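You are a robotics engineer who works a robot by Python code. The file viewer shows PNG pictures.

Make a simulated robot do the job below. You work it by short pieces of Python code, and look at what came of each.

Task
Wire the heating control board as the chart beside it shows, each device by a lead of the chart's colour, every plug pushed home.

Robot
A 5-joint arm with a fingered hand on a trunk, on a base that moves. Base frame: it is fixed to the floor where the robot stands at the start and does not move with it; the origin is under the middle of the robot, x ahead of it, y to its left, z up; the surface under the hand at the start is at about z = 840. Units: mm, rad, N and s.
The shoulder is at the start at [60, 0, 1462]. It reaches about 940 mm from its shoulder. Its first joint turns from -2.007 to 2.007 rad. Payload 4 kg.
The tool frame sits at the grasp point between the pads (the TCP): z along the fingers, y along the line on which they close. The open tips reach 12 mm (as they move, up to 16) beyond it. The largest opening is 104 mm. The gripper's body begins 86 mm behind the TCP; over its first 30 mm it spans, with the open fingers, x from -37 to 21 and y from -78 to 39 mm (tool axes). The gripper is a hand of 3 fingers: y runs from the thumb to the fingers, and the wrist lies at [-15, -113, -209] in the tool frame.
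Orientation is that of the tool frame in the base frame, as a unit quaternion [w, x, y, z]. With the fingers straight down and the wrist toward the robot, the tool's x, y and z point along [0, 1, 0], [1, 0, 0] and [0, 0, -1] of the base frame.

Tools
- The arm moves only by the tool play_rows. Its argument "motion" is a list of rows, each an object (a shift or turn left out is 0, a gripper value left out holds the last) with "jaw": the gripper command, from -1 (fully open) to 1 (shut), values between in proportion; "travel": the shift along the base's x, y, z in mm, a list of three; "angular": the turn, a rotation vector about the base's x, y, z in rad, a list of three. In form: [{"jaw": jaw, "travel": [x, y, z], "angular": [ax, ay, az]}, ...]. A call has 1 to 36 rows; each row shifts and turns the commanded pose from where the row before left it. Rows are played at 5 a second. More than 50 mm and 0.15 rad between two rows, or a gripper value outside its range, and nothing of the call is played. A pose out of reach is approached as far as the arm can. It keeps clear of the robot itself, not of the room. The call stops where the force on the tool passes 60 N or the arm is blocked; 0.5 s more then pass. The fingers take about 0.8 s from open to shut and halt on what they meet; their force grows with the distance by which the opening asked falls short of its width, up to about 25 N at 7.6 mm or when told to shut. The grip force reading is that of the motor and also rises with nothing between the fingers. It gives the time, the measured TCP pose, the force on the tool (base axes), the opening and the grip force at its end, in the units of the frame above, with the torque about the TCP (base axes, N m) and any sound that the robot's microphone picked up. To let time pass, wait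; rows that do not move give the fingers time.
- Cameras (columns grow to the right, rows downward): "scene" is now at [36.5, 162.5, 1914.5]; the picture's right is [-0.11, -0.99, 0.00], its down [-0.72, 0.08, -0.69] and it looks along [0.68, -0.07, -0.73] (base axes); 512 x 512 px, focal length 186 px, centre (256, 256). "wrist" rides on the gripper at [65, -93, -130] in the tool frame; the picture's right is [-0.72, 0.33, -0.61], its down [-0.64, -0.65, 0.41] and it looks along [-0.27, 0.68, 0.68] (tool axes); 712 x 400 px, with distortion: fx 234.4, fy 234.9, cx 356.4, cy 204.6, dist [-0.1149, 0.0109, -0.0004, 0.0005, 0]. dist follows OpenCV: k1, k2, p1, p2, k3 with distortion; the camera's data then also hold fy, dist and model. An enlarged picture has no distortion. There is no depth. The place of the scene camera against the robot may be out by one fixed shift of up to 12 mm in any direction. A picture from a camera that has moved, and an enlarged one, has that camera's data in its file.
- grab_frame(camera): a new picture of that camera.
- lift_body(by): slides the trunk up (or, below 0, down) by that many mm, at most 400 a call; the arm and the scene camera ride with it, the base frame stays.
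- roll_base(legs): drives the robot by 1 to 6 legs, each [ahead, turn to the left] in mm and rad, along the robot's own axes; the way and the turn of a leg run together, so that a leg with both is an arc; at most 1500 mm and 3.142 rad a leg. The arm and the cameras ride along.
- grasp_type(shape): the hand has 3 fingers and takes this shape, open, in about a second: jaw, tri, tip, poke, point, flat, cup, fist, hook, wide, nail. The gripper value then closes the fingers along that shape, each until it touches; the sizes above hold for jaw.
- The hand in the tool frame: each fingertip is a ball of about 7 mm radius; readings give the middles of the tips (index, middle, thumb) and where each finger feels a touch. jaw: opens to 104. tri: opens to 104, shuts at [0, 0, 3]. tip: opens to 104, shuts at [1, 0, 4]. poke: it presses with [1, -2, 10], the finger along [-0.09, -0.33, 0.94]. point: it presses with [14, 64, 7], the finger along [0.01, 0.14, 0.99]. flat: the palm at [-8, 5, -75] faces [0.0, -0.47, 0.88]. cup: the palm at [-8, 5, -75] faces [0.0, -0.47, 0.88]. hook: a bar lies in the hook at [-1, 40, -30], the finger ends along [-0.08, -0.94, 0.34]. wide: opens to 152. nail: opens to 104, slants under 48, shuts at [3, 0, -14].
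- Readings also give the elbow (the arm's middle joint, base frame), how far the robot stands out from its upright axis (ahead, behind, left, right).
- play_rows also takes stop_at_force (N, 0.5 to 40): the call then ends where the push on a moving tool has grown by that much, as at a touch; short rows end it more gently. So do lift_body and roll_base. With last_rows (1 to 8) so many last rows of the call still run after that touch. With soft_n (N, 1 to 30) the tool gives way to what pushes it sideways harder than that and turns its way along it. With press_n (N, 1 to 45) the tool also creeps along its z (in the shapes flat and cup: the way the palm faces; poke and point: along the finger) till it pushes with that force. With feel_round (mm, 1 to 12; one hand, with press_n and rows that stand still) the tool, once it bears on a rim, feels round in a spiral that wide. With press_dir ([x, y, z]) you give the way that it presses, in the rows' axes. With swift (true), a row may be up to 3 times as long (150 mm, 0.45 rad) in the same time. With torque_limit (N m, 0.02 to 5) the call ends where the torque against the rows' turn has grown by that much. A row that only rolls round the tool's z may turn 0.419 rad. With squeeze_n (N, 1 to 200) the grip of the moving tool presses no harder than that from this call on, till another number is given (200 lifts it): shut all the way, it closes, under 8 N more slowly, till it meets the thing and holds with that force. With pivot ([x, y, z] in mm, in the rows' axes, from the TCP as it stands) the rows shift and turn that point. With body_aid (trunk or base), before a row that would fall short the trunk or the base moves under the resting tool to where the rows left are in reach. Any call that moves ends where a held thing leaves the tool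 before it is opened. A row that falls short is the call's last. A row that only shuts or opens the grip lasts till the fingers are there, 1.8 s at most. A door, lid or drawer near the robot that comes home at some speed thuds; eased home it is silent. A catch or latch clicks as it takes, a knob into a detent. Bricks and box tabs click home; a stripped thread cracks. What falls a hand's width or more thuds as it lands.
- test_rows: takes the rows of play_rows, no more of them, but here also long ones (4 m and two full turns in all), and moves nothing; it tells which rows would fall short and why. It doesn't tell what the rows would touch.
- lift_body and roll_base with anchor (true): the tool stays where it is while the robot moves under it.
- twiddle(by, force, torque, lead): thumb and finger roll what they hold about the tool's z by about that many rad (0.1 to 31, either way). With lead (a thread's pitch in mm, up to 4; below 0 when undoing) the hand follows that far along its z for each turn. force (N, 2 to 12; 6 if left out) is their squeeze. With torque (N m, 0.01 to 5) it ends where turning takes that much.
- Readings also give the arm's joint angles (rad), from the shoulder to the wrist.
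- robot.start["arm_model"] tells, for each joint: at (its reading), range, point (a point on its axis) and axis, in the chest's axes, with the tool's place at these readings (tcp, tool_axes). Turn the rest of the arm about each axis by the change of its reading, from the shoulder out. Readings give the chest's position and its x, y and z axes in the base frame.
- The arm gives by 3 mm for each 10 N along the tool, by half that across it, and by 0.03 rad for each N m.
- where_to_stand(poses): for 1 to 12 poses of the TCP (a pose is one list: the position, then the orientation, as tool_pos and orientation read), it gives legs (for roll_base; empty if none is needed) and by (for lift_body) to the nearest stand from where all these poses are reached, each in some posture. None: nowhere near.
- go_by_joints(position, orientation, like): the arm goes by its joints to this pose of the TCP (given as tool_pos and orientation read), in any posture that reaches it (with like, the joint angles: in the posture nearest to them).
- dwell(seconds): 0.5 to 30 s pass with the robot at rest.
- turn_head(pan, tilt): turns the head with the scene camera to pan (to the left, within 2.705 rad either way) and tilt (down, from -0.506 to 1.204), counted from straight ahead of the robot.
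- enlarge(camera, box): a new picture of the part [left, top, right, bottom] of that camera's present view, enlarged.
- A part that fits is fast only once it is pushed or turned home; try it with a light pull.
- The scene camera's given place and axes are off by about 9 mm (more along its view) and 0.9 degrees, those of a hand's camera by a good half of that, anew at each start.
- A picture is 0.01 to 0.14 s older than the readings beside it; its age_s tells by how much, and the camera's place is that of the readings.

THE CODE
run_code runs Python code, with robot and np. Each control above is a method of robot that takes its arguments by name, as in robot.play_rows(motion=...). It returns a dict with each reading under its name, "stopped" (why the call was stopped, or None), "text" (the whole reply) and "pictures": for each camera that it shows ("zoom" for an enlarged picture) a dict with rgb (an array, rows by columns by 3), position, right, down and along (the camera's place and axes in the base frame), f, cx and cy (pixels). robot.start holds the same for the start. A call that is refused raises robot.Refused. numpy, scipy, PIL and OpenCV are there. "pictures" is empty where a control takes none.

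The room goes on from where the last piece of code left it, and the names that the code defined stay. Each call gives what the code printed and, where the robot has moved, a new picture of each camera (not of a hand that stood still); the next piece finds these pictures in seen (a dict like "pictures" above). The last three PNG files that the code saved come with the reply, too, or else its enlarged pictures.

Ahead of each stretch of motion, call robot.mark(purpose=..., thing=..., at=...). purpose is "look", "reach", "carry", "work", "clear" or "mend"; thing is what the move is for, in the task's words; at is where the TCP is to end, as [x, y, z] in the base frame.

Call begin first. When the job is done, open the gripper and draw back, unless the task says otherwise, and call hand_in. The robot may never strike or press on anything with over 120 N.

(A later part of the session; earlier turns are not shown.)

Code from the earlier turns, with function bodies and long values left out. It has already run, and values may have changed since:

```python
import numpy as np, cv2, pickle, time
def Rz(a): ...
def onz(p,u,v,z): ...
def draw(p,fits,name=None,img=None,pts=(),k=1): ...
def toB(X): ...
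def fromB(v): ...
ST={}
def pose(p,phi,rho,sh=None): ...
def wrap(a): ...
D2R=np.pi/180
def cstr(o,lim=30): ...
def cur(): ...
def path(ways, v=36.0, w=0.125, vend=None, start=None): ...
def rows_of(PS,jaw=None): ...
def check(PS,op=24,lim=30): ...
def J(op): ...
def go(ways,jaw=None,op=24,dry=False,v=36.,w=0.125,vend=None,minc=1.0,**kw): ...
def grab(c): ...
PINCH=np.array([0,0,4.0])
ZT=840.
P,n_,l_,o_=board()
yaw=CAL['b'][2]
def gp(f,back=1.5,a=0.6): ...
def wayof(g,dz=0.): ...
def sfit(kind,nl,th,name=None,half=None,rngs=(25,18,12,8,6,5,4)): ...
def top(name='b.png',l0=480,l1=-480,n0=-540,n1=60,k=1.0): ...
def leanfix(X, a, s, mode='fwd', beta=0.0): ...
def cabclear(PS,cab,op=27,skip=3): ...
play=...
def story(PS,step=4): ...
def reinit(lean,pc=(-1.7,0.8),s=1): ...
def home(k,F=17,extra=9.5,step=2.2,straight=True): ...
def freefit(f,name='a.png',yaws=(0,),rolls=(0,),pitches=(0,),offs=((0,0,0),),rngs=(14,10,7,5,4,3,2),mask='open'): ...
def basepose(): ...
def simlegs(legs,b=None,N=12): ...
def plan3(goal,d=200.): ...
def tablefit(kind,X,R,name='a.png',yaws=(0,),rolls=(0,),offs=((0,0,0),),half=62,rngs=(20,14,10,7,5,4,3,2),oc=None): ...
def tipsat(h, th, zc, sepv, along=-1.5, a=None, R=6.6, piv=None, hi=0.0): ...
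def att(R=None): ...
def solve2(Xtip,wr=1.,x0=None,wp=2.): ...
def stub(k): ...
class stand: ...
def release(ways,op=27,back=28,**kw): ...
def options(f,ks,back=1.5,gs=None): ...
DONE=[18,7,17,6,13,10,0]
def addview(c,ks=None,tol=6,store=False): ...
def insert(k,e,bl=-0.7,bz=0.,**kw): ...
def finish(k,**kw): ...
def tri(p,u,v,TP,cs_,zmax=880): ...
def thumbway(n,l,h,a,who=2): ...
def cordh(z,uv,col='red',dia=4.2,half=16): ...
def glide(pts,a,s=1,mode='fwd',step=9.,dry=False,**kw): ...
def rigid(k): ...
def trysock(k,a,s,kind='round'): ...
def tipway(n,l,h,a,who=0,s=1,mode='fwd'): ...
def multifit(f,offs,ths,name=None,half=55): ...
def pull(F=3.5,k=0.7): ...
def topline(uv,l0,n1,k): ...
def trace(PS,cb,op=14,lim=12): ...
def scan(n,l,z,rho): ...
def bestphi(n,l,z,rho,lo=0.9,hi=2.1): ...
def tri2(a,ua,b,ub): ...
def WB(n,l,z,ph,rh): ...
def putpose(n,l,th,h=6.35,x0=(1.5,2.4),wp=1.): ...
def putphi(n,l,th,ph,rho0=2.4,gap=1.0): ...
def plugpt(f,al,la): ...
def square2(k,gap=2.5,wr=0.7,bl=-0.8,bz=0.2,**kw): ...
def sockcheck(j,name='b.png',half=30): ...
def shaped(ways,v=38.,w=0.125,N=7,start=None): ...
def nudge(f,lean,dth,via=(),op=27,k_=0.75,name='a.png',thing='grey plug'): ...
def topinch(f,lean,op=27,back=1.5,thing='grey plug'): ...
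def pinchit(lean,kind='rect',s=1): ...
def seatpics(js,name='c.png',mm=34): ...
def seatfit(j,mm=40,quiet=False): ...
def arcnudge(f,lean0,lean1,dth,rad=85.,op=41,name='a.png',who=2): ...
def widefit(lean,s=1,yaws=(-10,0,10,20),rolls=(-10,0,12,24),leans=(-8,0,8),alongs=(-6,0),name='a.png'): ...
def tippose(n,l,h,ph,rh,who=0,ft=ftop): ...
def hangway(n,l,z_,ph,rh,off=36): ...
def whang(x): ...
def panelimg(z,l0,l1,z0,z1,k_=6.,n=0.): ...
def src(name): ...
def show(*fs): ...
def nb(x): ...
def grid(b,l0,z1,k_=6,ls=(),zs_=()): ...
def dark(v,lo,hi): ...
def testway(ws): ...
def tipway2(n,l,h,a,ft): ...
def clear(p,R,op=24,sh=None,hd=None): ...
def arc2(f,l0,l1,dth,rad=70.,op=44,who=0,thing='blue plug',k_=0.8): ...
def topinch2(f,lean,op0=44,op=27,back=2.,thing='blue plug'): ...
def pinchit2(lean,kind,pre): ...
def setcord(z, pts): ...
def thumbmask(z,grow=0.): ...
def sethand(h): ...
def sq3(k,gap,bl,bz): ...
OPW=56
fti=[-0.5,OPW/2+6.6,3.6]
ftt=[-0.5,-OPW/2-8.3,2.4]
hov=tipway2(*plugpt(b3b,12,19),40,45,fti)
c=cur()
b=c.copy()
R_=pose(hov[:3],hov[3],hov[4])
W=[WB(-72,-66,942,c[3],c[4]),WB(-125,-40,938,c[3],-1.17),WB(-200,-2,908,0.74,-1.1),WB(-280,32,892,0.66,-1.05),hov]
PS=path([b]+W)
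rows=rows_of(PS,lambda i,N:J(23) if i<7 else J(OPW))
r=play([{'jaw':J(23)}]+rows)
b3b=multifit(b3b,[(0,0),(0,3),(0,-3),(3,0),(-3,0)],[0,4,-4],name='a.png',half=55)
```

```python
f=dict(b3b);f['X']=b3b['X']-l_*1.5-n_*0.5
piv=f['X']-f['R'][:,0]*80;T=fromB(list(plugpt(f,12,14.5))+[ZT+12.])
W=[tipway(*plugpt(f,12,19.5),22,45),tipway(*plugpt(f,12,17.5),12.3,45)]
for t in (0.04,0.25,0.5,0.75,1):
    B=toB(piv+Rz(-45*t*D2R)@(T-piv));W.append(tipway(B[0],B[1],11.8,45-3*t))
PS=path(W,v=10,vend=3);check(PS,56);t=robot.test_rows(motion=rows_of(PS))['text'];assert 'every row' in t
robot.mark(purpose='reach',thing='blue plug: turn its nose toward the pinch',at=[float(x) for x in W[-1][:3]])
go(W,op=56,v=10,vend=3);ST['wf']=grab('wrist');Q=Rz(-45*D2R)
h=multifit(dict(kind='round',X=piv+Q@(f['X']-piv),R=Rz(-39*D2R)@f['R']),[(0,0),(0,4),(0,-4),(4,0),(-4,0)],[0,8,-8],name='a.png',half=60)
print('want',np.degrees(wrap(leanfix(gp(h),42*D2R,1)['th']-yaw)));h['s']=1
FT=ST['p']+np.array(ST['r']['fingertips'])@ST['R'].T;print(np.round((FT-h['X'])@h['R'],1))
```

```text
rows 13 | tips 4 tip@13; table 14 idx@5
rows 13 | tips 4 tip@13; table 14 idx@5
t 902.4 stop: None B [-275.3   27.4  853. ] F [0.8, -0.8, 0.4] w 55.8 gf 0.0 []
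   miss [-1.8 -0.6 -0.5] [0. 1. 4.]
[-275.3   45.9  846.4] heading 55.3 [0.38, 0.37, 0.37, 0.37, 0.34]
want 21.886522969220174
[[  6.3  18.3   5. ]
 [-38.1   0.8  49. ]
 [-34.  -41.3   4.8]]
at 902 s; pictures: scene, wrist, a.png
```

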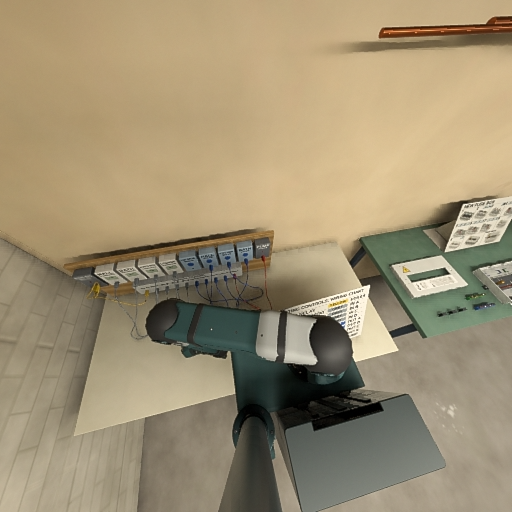

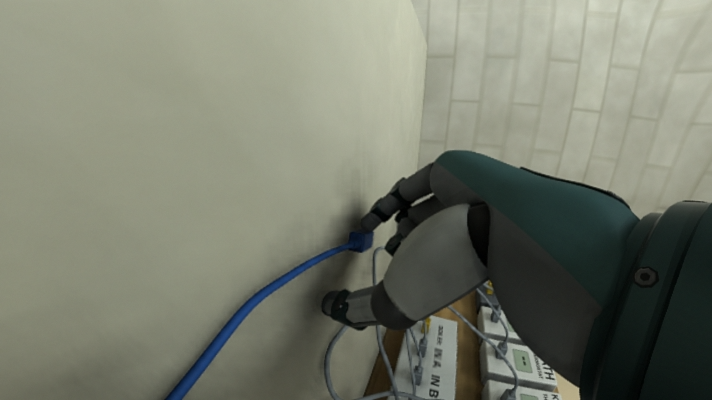

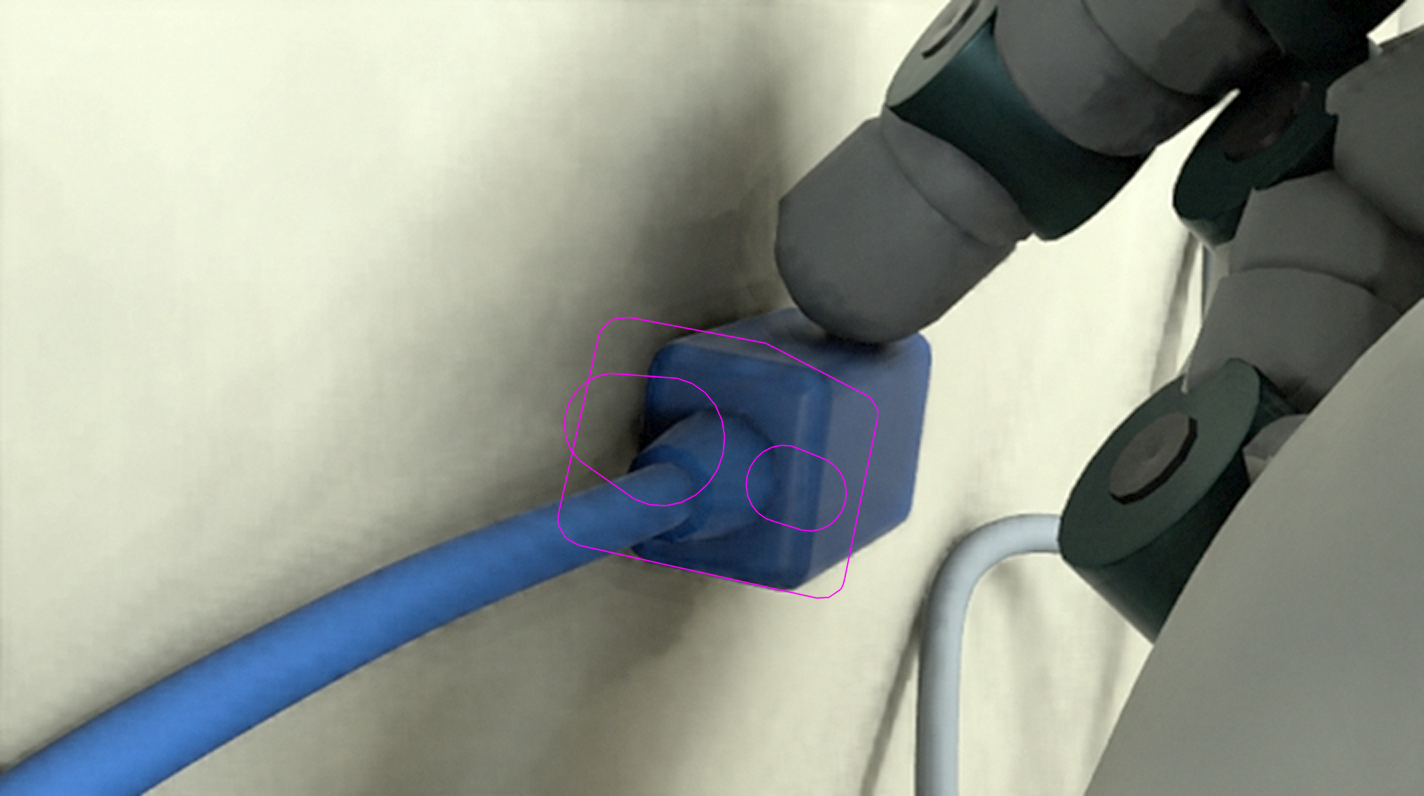

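```python
h=multifit(dict(kind='round',X=fromB([-279,58,846.4]),R=Rz(yaw+72*D2R)),[(0,0),(0,5),(0,-5),(4,0),(-4,0)],[0,6,-6],name='a.png',half=60)
print(np.round((FT-h['X'])@h['R'],1))
wf_=ST['wf']
for u in [(330,252),(290,275),(255,298),(215,345),(175,395)]: print(np.round(toB(onz(wf_,*u,ZT+3))),end=' ')
```

```text
[-270.3   58.5  846.4] heading 69.9 [0.7, 0.53, 0.43, 0.35, 0.33]
[[ -2.9  16.5   4.9]
 [-50.2  10.8  49. ]
 [-56.9 -31.    4.8]]
[-288.    8.  843.] [-299.  -32.  843.] [-304.  -54.  843.] [-301.  -75.  843.] [-297.  -92.  843.]
at 902 s; pictures: a.png
```

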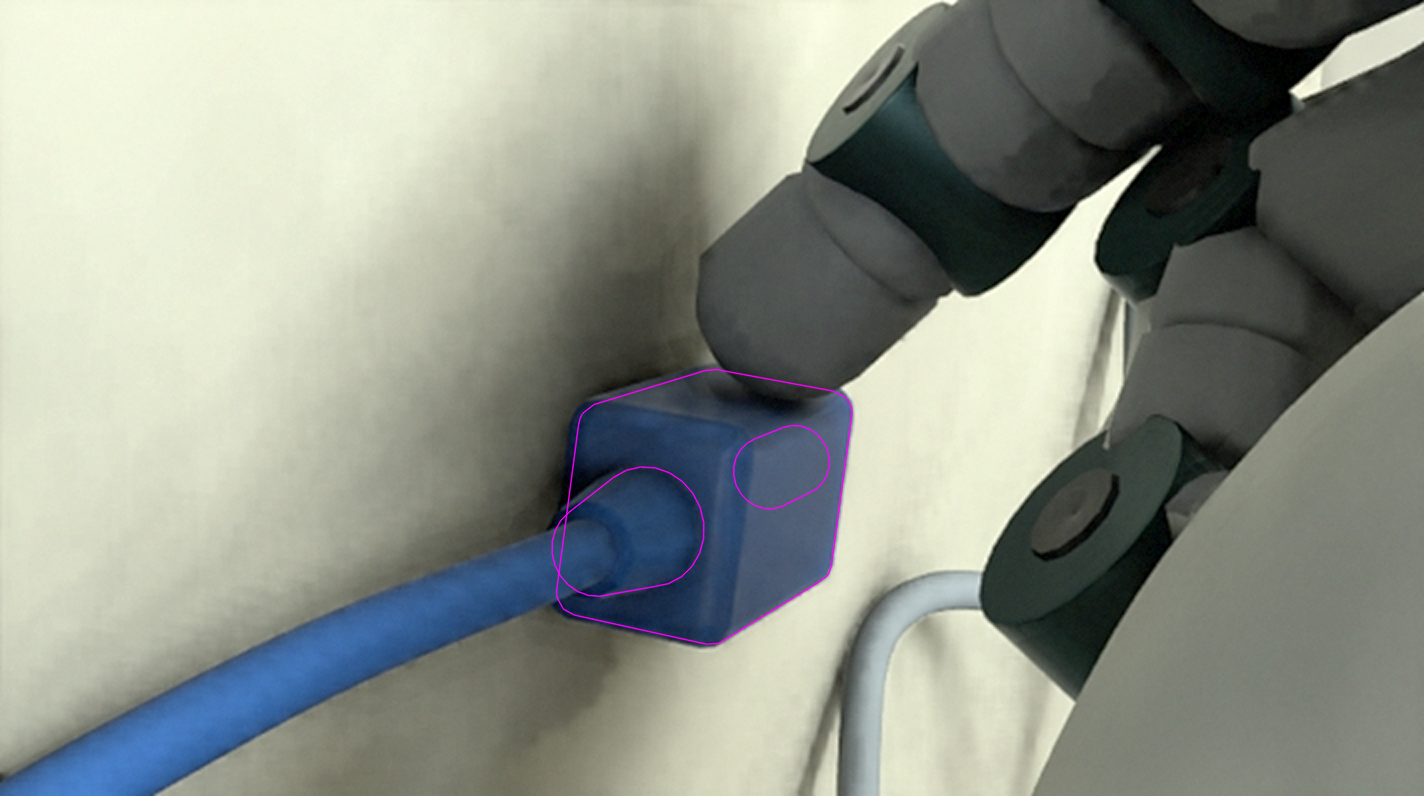

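```python
f=dict(h);f['X']=h['X']-h['R'][:,0]*1.5
g=leanfix(gp(f,0),46*D2R,1);print('hand heading',np.degrees(wrap(g['th']-yaw)),PINCH)
for a_ in (20,10,0,-6,-12):
    gg=leanfix(fromB([-276,30,ZT+10.5]),a_*D2R,1);print(a_,'hd %.0f'%np.degrees(wrap(gg['th']-yaw)),np.round([gg['phi'],gg['rho']],2),'m %.2f'%gg['m'],cstr(clear(gg['p'],gg['R'],24),30))
PS=path([wayof(g,0.6)],v=8,vend=3);N=len(PS)-1
ops=[56+(33-56)*min(1,(i+1)/N) for i in range(N)]
for i,(p_,R_) in enumerate(PS[1:]):
    o=ops[max(i-1,0)];print(np.round((p_+R_@[0,o/2+7.3,3.5]-f['X'])@f['R'],1),np.round((p_+R_@[0,-o/2-8,3]-f['X'])@f['R'],1))
```

```text
hand heading 24.093910672564462 [0. 0. 4.]
20 hd 2 [ 0.85 -0.54] m 0.66 tips 3 tip; table 19 idx
10 hd -11 [ 0.91 -0.29] m 0.67 tips 3 tip; table 21 idx
0 hd -25 [ 0.93 -0.  ] m 0.68 tips 4 tip; table 22 idx
-6 hd -34 [0.92 0.17] m 0.67 tips 4 tip; table 22 idx
-12 hd -42 [0.9  0.34] m 0.66 tips 4 tip; table 22 idx
[ 0.3 15.4  4.9] [-50.6 -28.8   5.2]
[ 5.1 17.1  5. ] [-45.4 -27.7   5.3]
[ 9.8 17.9  5. ] [-37.3 -25.    5.3]
[13.6 18.4  5. ] [-30.1 -22.4   5.3]
[16.5 18.5  5. ] [-24.2 -20.    5.4]
[18.2 18.2  5. ] [-19.4 -17.9   5.4]
at 902 s; pictures: none, as the robot has not moved
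```

```python
robot.mark(purpose='reach',thing='blue plug: fence it with index and thumb to turn it',at=[float(x) for x in g['p']])
r=play(rows_of(PS,lambda i,N:J(ops[i])),squeeze_n=2.5);ST['wf']=grab('wrist')
h=multifit(f,[(0,0),(0,4),(0,-4),(3,0),(-3,0)],[0,-8,-16],name='a.png',half=60)
FT=ST['p']+np.array(ST['r']['fingertips'])@ST['R'].T;print(np.round((FT-h['X'])@h['R'],1))
```

```text
t 904.1 stop: None B [-272.4   54.9  853.2] F [0.0, 0.8, 0.2] w 33.5 gf 0.0 []
[-269.8   56.6  846.4] heading 69.8 [0.85, 0.8, 0.8, 0.79, 0.79]
[[ 16.6  15.7   3.7]
 [-24.3  18.9  46.2]
 [-18.9 -17.1   4.2]]
at 904 s; pictures: scene, wrist, a.png
```

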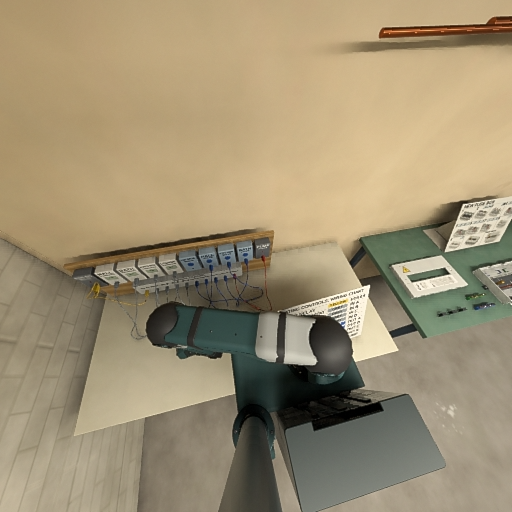

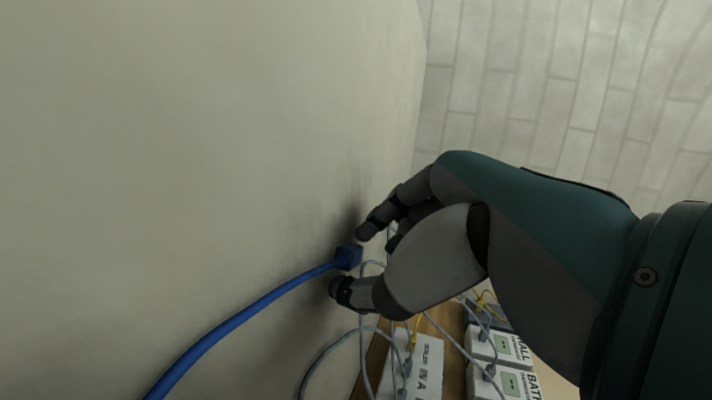

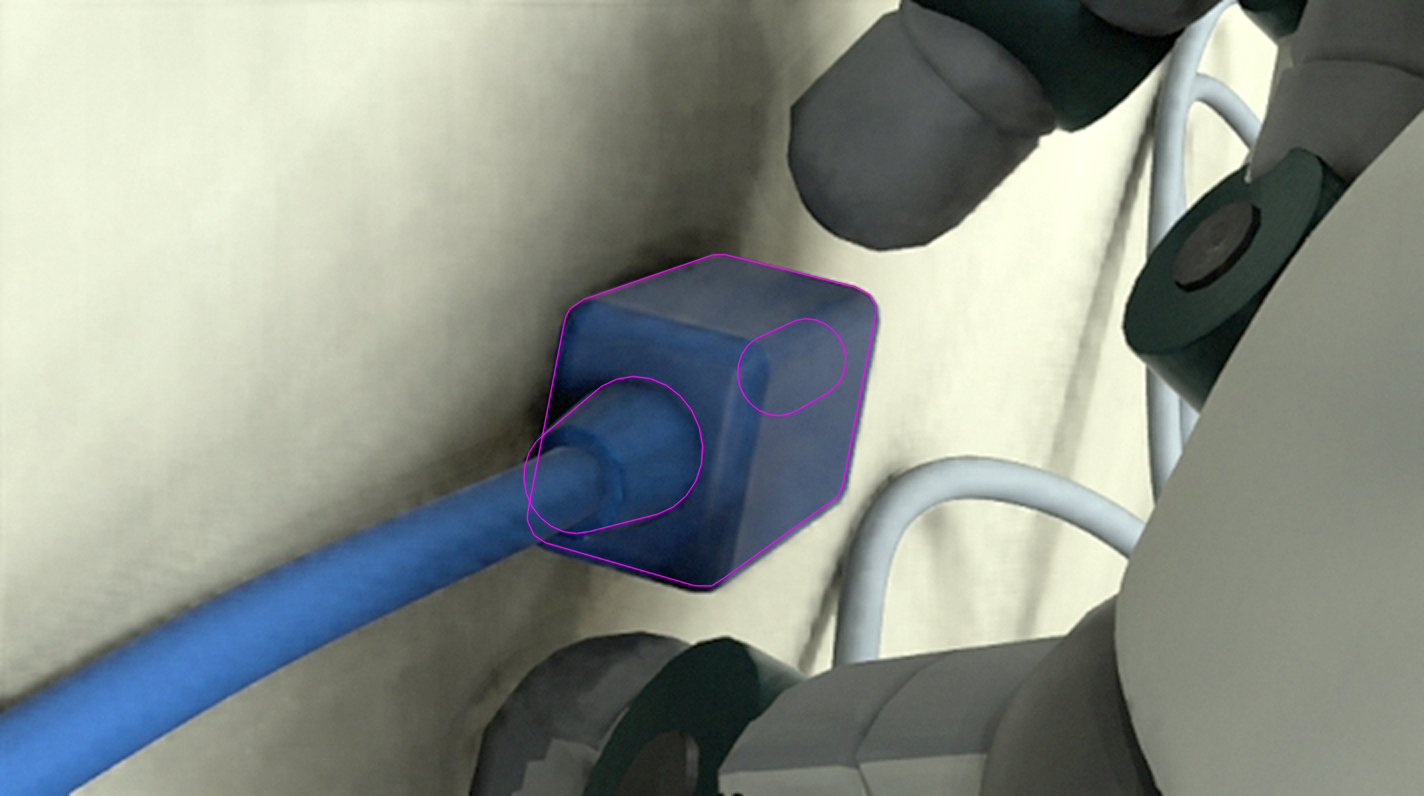

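```python
robot.mark(purpose='work',thing='turn the blue plug on the table between index and thumb',at=[float(x) for x in ST['p']])
r=play([{'jaw':J(27)},{'jaw':J(21)},{}],squeeze_n=2.5);ST['wf']=grab('wrist');print(r['fingertips'])
hh=freefit(h,yaws=(0,-8,-16,-26),rolls=(0,))
```

```text
t 905.6 stop: None B [-272.4   54.9  853.3] F [0.2, -0.8, -0.1] w 23.5 gf 2.4 ['mean force: [-0.1, -0.08, -0.03]', 'touch: [[-1.9, 10.2, 4.5], -, [3.5, -12.2, 0.2]]']
[[0.9, 14.7, 2.5], [-9.0, -4.2, -51.6], [1.2, -17.9, 2.1]]
[0.93, 0.93, 0.55, 0.5] at [-271.9   53.2  847.8] hd 53.1 pitch -0.4 roll -1.4 fingers [[9.4, 13.4, 3.1], [-7.1, -14.7, 2.3]]
at 906 s; pictures: scene, wrist, a.png
```

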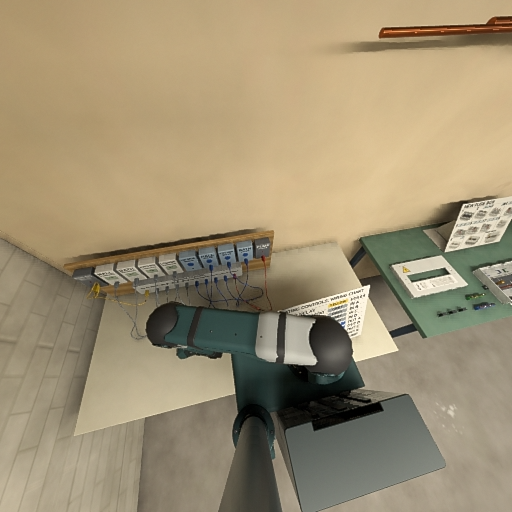

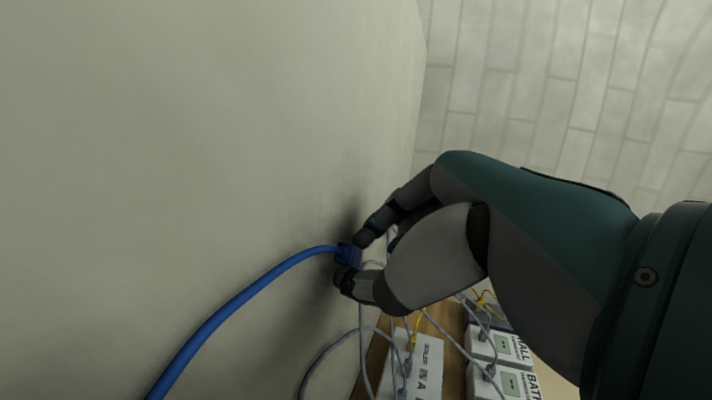

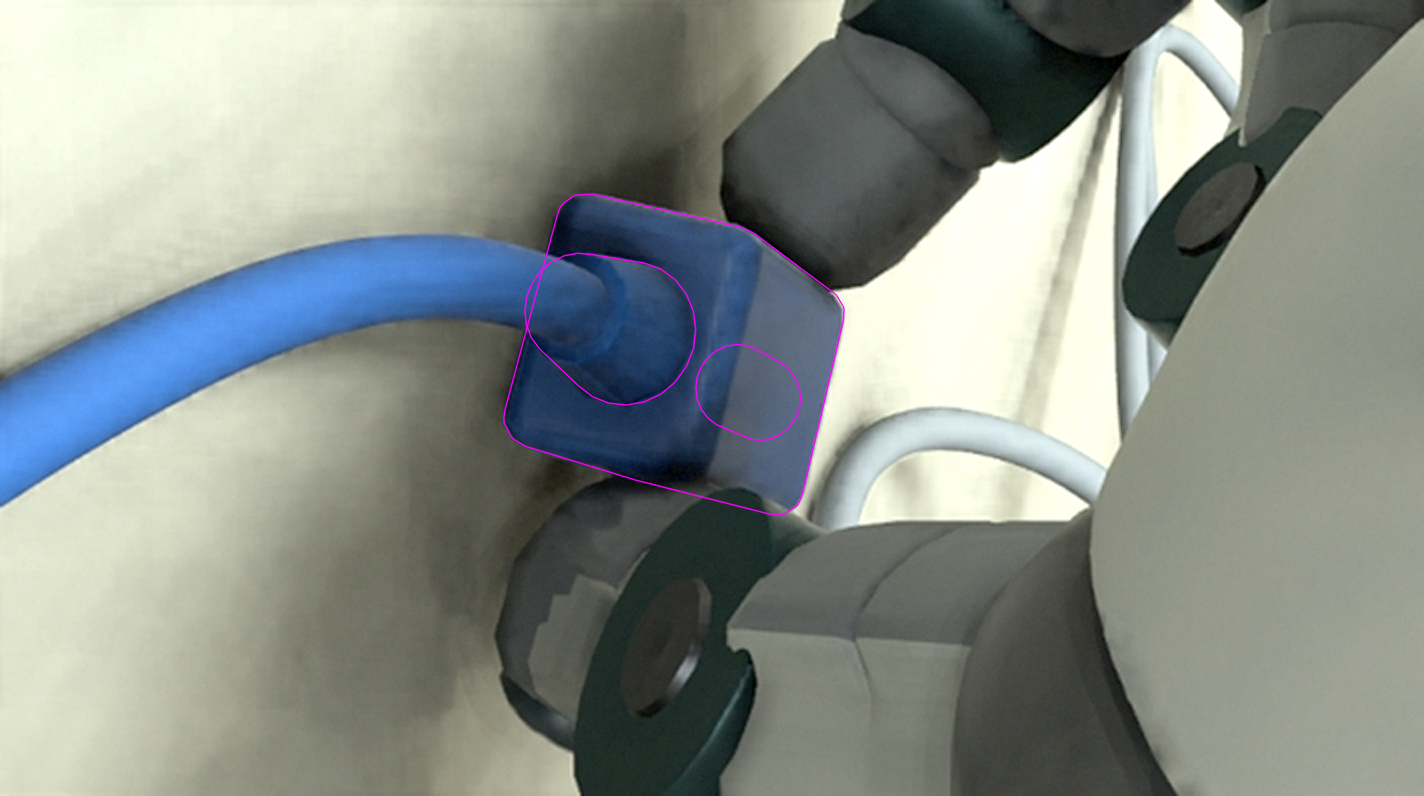

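```python
X0=ST['p']+ST['R']@PINCH;B0=toB(X0);print(B0)
def tw(n,l,a,h=None): return wayof(leanfix(fromB([n,l,B0[2] if h is None else h]),a*D2R,1))
W=[tw(B0[0]-1,B0[1]-8,33),tw(B0[0]-2,B0[1]-16,20)]
robot.mark(purpose='work',thing='turn the blue plug on the table between index and thumb',at=[float(x) for x in W[-1][:3]])
go(W,op=18,v=10,w=0.09,vend=4);ST['wf']=grab('wrist');print(ST['r']['fingertips'])
f1=dict(kind='round',X=hh['X']+(ST['p']+ST['R']@PINCH-X0),R=Rz(-23*D2R)@hh['R'])
hh=freefit(f1,yaws=(0,-8,8),rolls=(0,12,-12),pitches=(0,-12))
```

```text
[-269.53   55.98  850.06]
rows 9 | tips 2 tip@1; table 13 idx@1
t 907.9 stop: None B [-274.2   41.7  854.6] F [-0.3, 0.0, 1.0] w 18.6 gf 0.9 ['touch: [[-3.1, 10.3, 5.2], -, [3.5, -10.7, 1.9]]']
   miss [-1.1  1.7  0.3] [-2. -3.  9.]
[[0.4, 14.5, 4.0], [-9.0, -4.2, -51.6], [-0.1, -17.1, 2.7]]
[0.84, 0.84, 0.84, 0.84, 0.81, 0.8] at [-272.4   41.5  848.5] hd 31.6 pitch -0.9 roll -3.2 fingers [[6.8, 13.1, 2.5], [-8.5, -14.6, 2.2]]
at 908 s; pictures: scene, wrist, a.png
```

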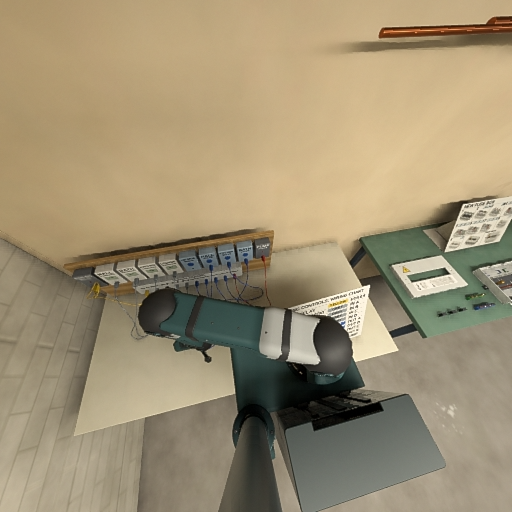

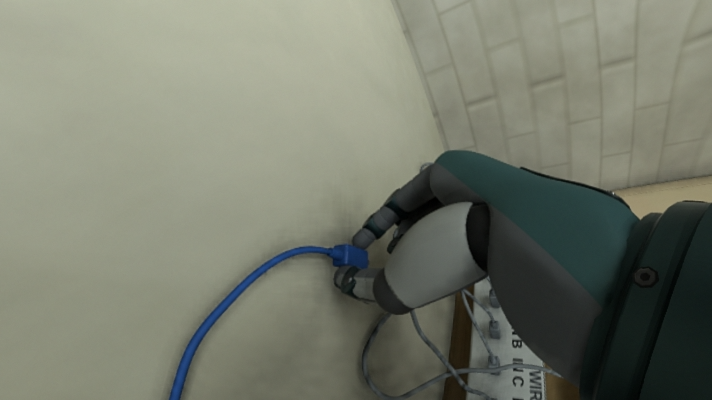

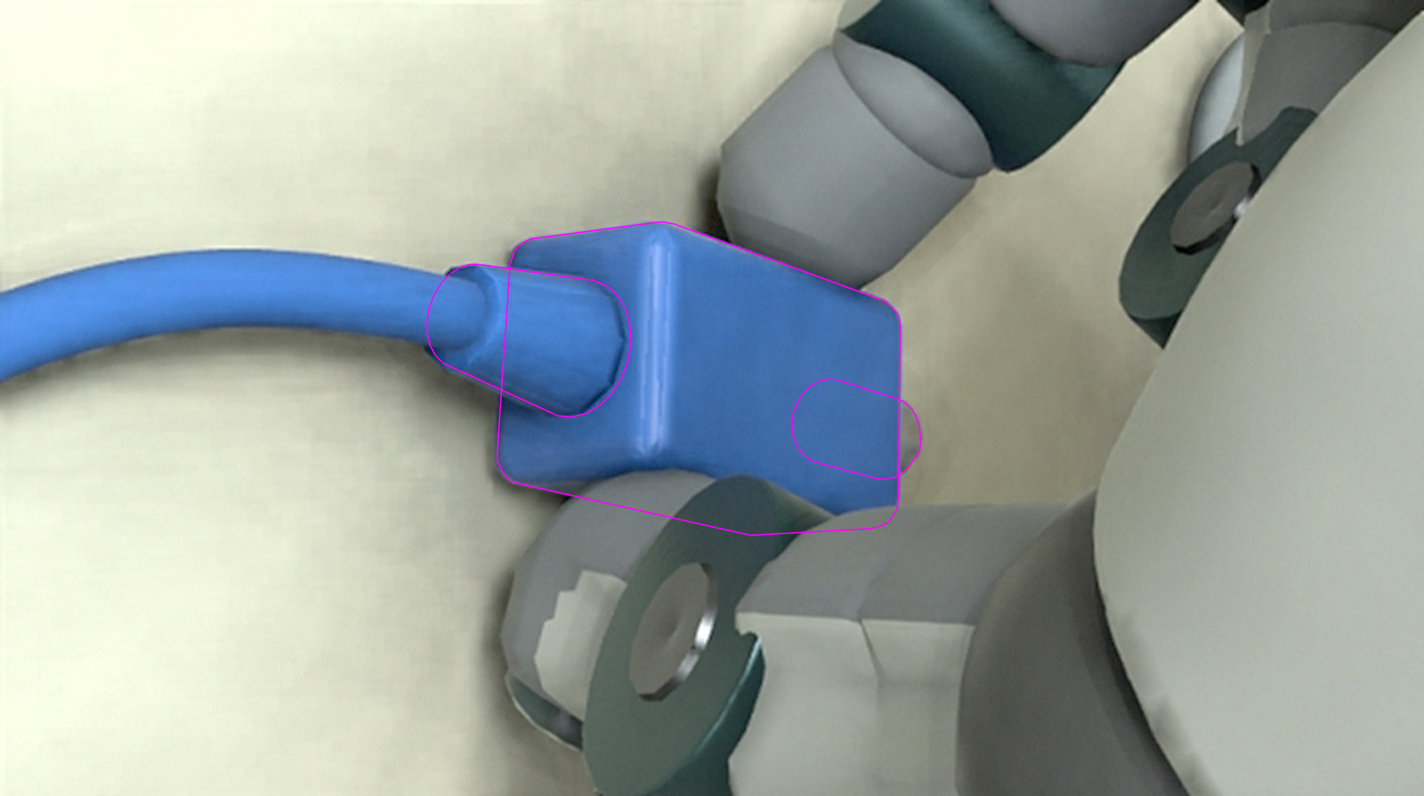

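```python
W=[tw(B0[0]-2,B0[1]-28,8,B0[2]-0.4),tw(B0[0]-1,B0[1]-42,-4,B0[2]-0.6)]
X1=ST['p']+ST['R']@PINCH
robot.mark(purpose='work',thing='turn the blue plug on the table between index and thumb',at=[float(x) for x in W[-1][:3]])
go(W,op=18,v=10,w=0.09,vend=4);ST['wf']=grab('wrist');print(ST['r']['fingertips'])
f1=dict(kind='round',X=hh['X']+(ST['p']+ST['R']@PINCH-X1),R=Rz(-32*D2R)@hh['R'])
hh=freefit(f1,yaws=(0,-8,8),rolls=(0,12,-12),pitches=(0,-12))
```

```text
rows 11 | tips 2 tip@9; table 19 idx@1
t 910.4 stop: None B [-271.1   12.9  854.1] F [0.3, -0.3, -0.2] w 17.5 gf 0.6 ['touch: [[-3.0, 10.4, 2.8], -, [3.3, -11.0, 4.4]]']
   miss [-0.  -0.   0.9] [-2.  4. -5.]
[[0.4, 14.5, 4.0], [-8.1, -4.7, -47.5], [-0.1, -17.1, 2.7]]
[0.87, 0.87, 0.87, 0.87, 0.87, 0.87] at [-269.2   12.9  848.9] hd -3.4 pitch 0.4 roll -5.1 fingers [[5.4, 13.6, 2.6], [-9.6, -14.3, 1.7]]
at 910 s; pictures: scene, wrist, a.png
```

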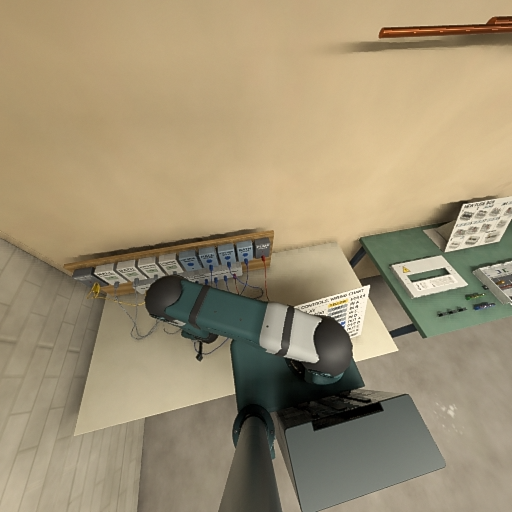

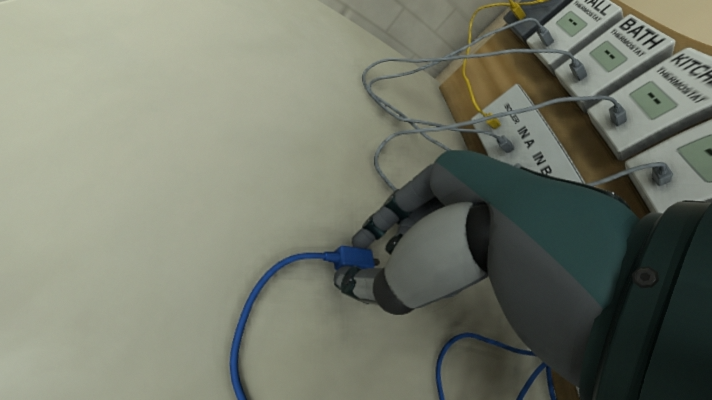

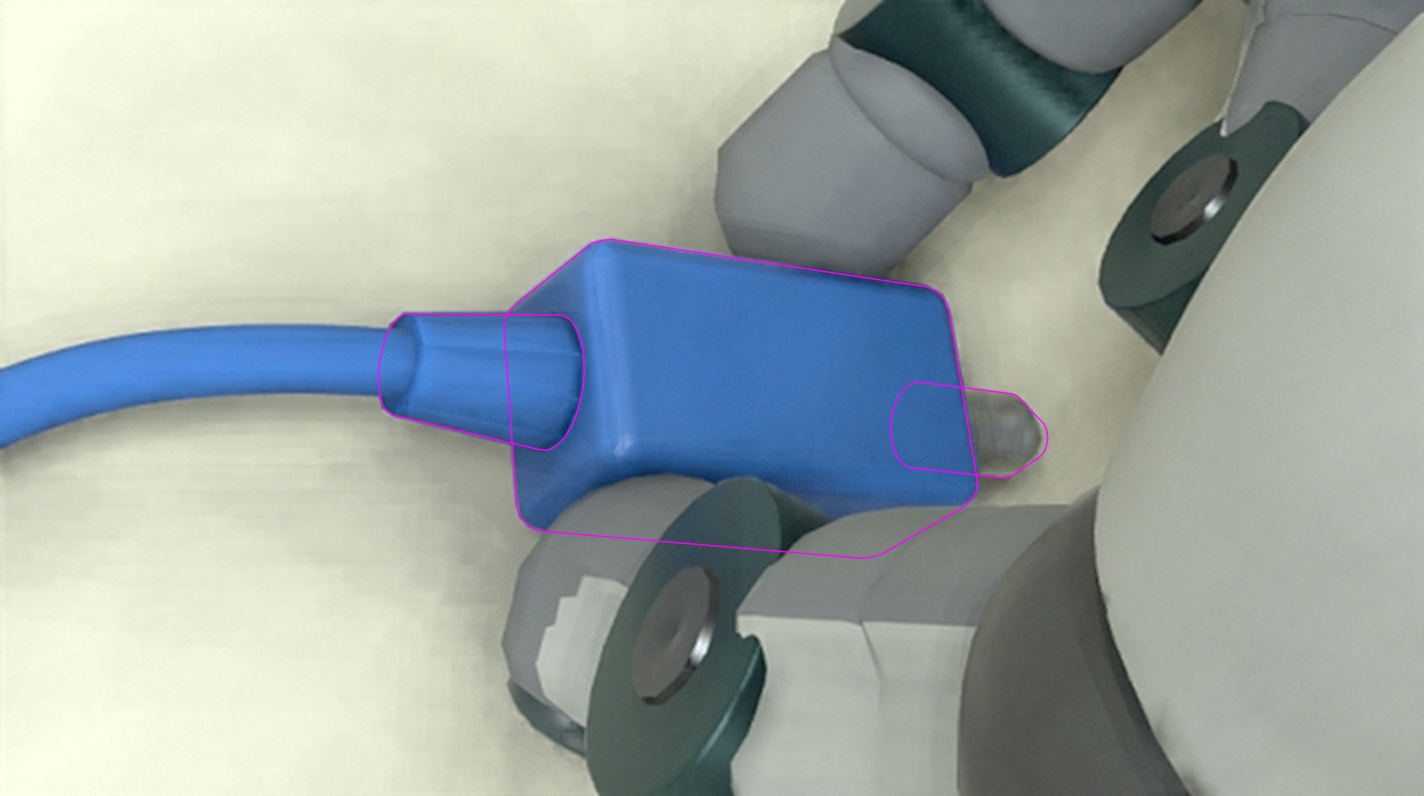

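```python
Bc=toB(hh['X']-hh['R'][:,0]*2.5)
W=[tw(Bc[0],Bc[1],8,ZT+10.6),tw(Bc[0],Bc[1]+0.5,26,ZT+11.2)]
robot.mark(purpose='reach',thing='blue plug: square pinch',at=[float(x) for x in W[-1][:3]])
PS=path(W,v=10,w=0.11,vend=4);check(PS,30)
r=play([{'jaw':J(30)}]+rows_of(PS),squeeze_n=200);ST['wf']=grab('wrist');print(r['fingertips'])
f1=dict(kind='round',X=np.r_[hh['X'][:2],ZT+6.4],R=Rz(yaw+10*D2R))
h=multifit(f1,[(0,0),(0,4),(0,8),(-4,4),(4,4)],[-10,0,10,20,30],name='a.png',half=60)
FT=ST['p']+np.array(ST['r']['fingertips'])@ST['R'].T;print(np.round((FT-h['X'])@h['R'],1))
for a_ in (25,30,35,40,45,50): print(a_,'want %.1f'%np.degrees(wrap(leanfix(gp(h),a_*D2R,1)['th']-yaw)),end='; ')
```

```text
rows 10 | tips 3 tip@2; table 19 idx@10
t 913.6 stop: None B [-273.8   12.7  854. ] F [1.8, 0.4, 0.1] w 30.6 gf 0.1 []
[[0.4, 22.7, 4.3], [-8.0, -3.9, -46.8], [-0.3, -24.1, 3.1]]
[-263.9   25.6  846.4] heading 44.0 [0.58, 0.57, 0.48, 0.46, 0.35]
[[ -1.   15.9   4.8]
 [-29.    3.4  54.3]
 [-29.  -21.6   6. ]]
25 want 5.9; 30 want 10.7; 35 want 14.8; 40 want 18.4; 45 want 21.5; 50 want 24.0;
at 914 s; pictures: scene, wrist, a.png
```

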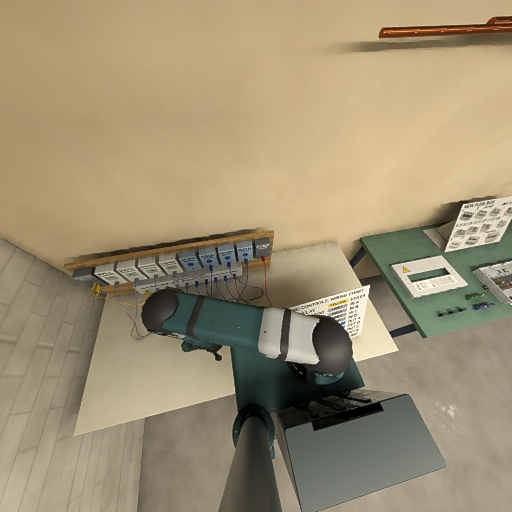

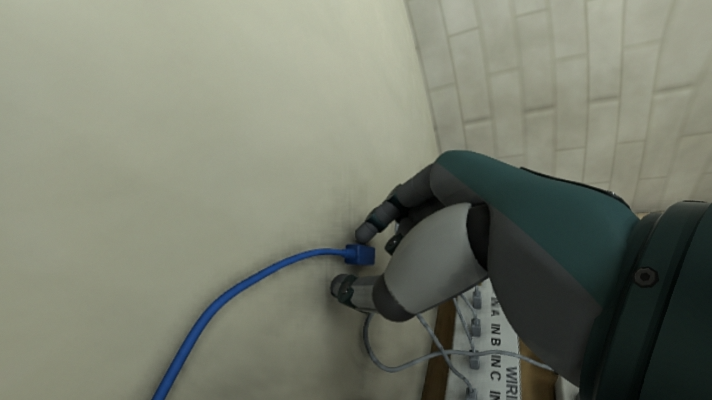

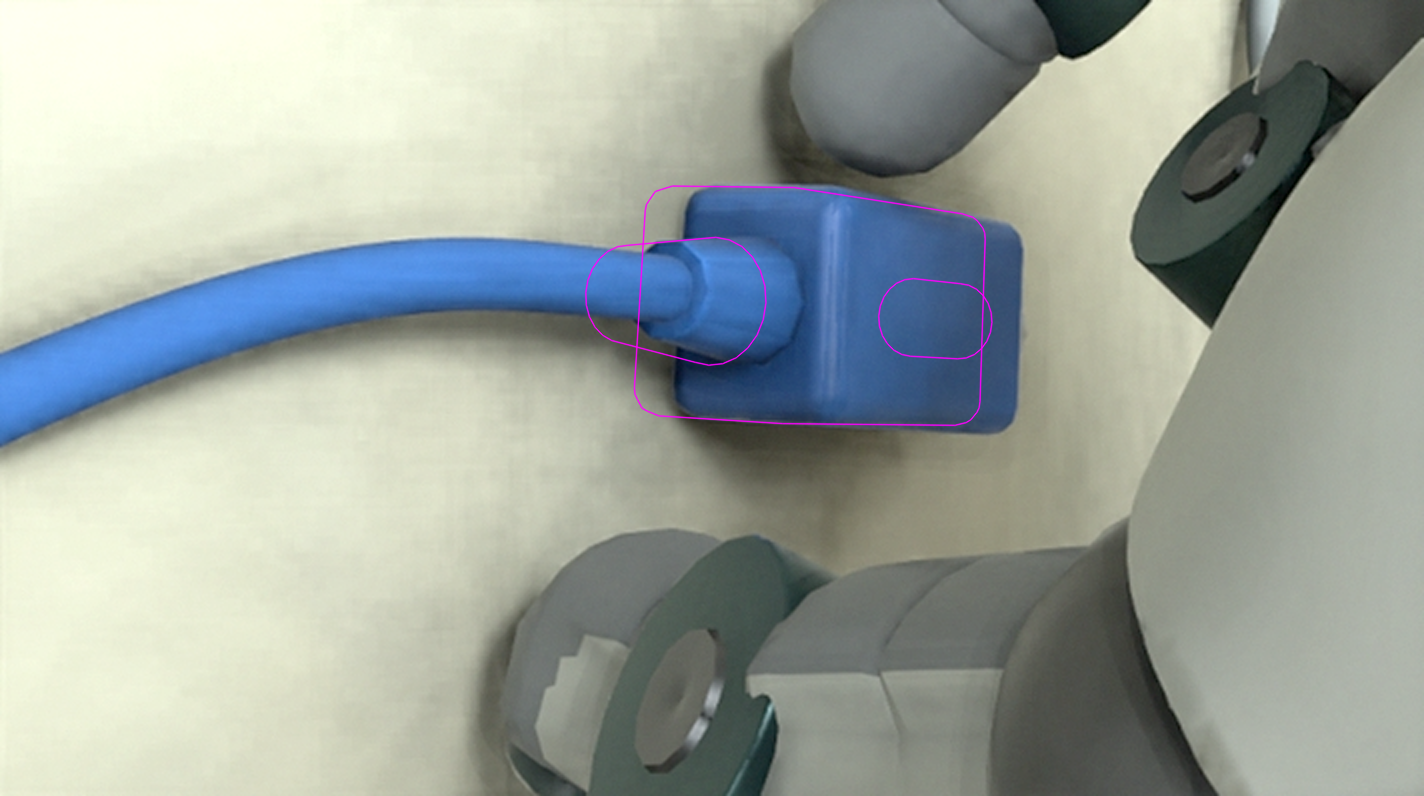

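```python
h=multifit(dict(kind='round',X=h['X']+h['R'][:,0]*8,R=h['R']),[(0,0),(0,3),(0,-3),(3,0),(-3,0)],[0,5,-5],name='a.png',half=60)
print(np.round((FT-h['X'])@h['R'],1))
wf_=ST['wf']
for u in [(325,251),(295,258),(255,278),(215,307),(185,350),(160,395)]: print(np.round(toB(onz(wf_,*u,ZT+3))),end=' ')
im=top('b.png',l0=200,l1=-300,n0=-440,n1=-100,k=2.2)
```

```text
[-260.3   28.8  846.4] heading 41.9 [0.84, 0.84, 0.84, 0.84, 0.84]
[[ -6.4  15.9   4.8]
 [-33.8   2.3  54.3]
 [-32.9 -22.7   6. ]]
[-291.    1.  843.] [-307.  -22.  843.] [-317.  -47.  843.] [-323.  -68.  843.] [-320.  -86.  843.] [-316. -102.  843.]
at 914 s; pictures: a.png, b.png
```

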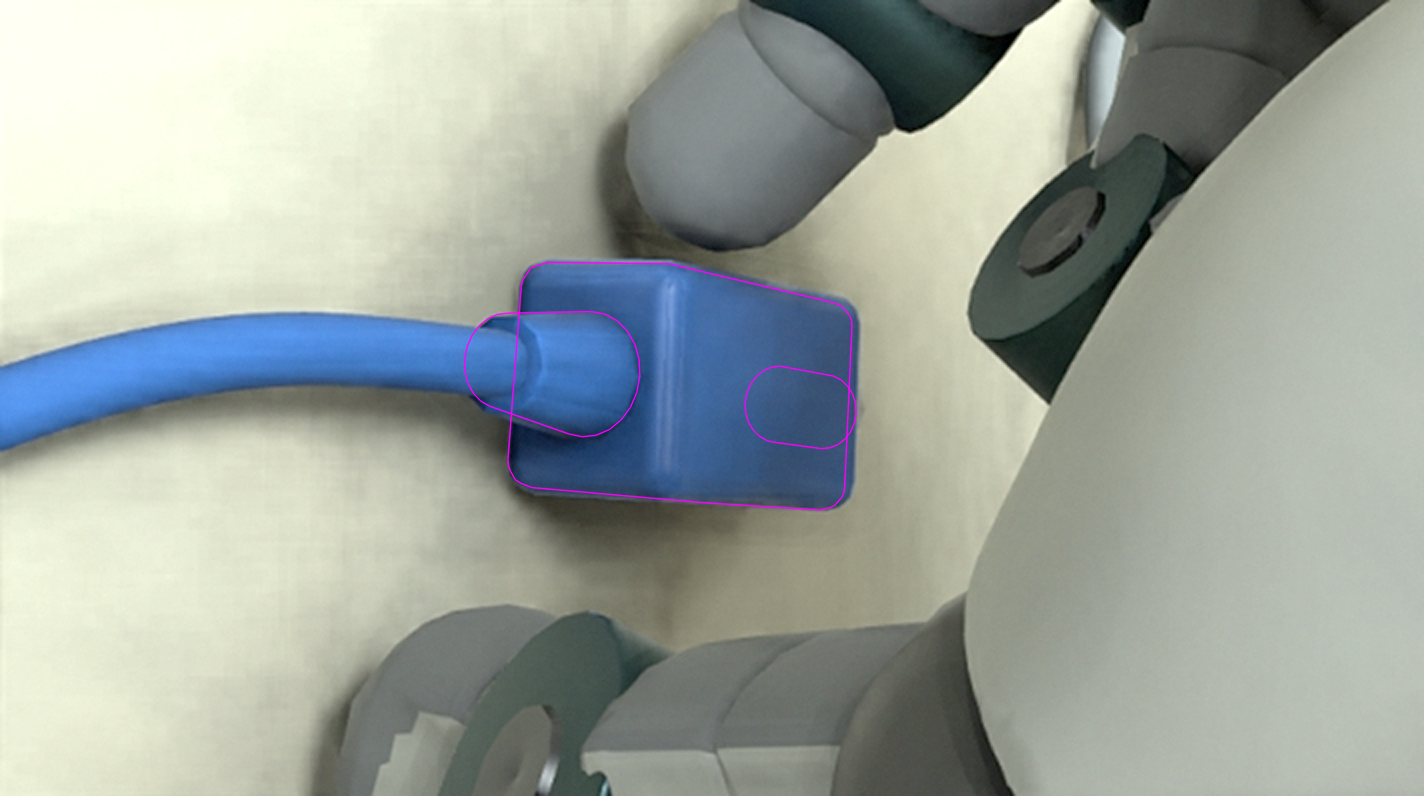

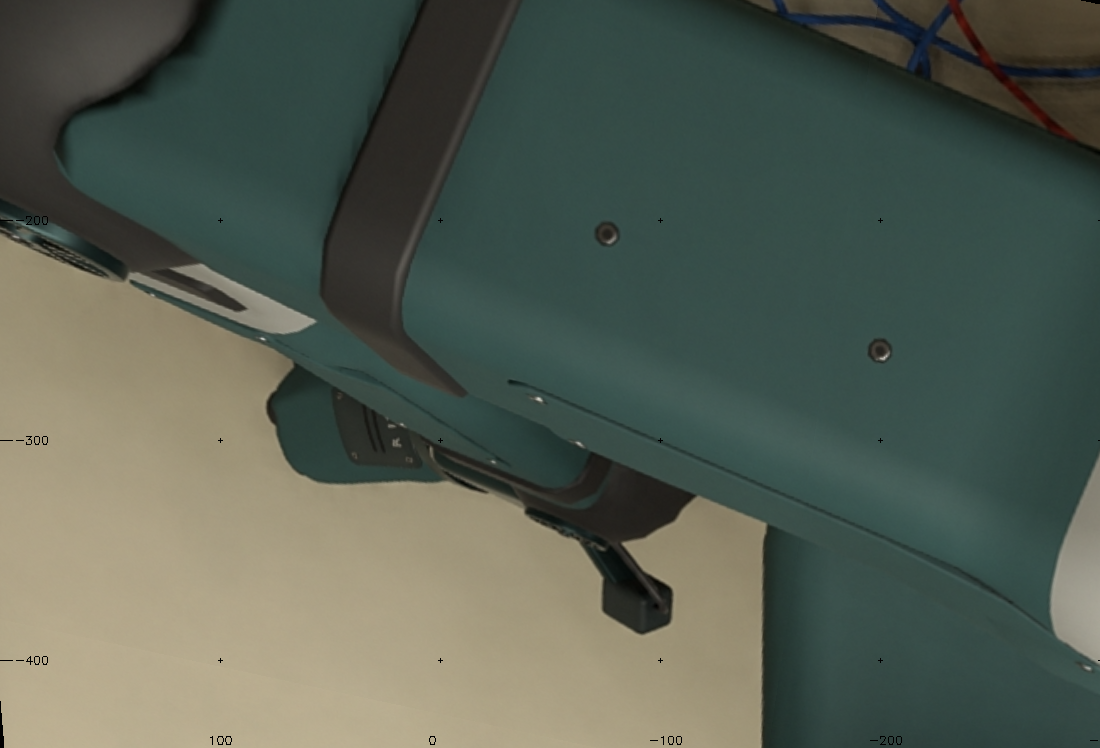

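```python
f=h;T=np.array(plugpt(f,13,14.5));d=np.array([np.cos(-66*D2R),np.sin(-66*D2R)]);d2=np.array([np.cos(-76*D2R),np.sin(-76*D2R)])
W=[tipway(*plugpt(f,3,17.5),11.6,33),tipway(*plugpt(f,12.5,16.5),11.4,39),tipway(*(T+d*18),11.2,44),tipway(*(T+d*18+d2*22),11.2,47)]
PS=path(W,v=8,vend=3);check(PS,30);t=robot.test_rows(motion=rows_of(PS))['text'];assert 'every row' in t
robot.mark(purpose='reach',thing='blue plug: turn its nose toward the pinch',at=[float(x) for x in W[-1][:3]])
play(rows_of(PS));ST['wf']=grab('wrist')
FT=ST['p']+np.array(ST['r']['fingertips'])@ST['R'].T
R1=Rz(yaw+24*D2R);X1=FT[0]-R1@[9,14.5,0];X1[2]=ZT+6.4
h=multifit(dict(kind='round',X=X1,R=R1),[(0,0),(0,3),(0,-3),(5,2),(-5,-2)],[0,7,-7],name='a.png',half=60)
print(np.round((FT-h['X'])@h['R'],1))
for a_ in (40,45,50): print(a_,'want %.1f'%np.degrees(wrap(leanfix(gp(h),a_*D2R,1)['th']-yaw)),end='; ')
```

```text
rows 10 | tips 4 tip@8; table 14 idx@10
t 916.1 stop: None B [-241.3  -12.4  852.3] F [0.2, 0.5, -0.2] w 30.5 gf 0.2 []
[-240.9   -2.2  846.4] heading 23.9 [0.71, 0.71, 0.71, 0.71, 0.71]
[[  0.7  12.8   3.8]
 [-33.8 -10.3  44.7]
 [ -4.9 -33.7   5. ]]
40 want 14.3; 45 want 17.4; 50 want 20.0;
at 916 s; pictures: scene, wrist, a.png
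```

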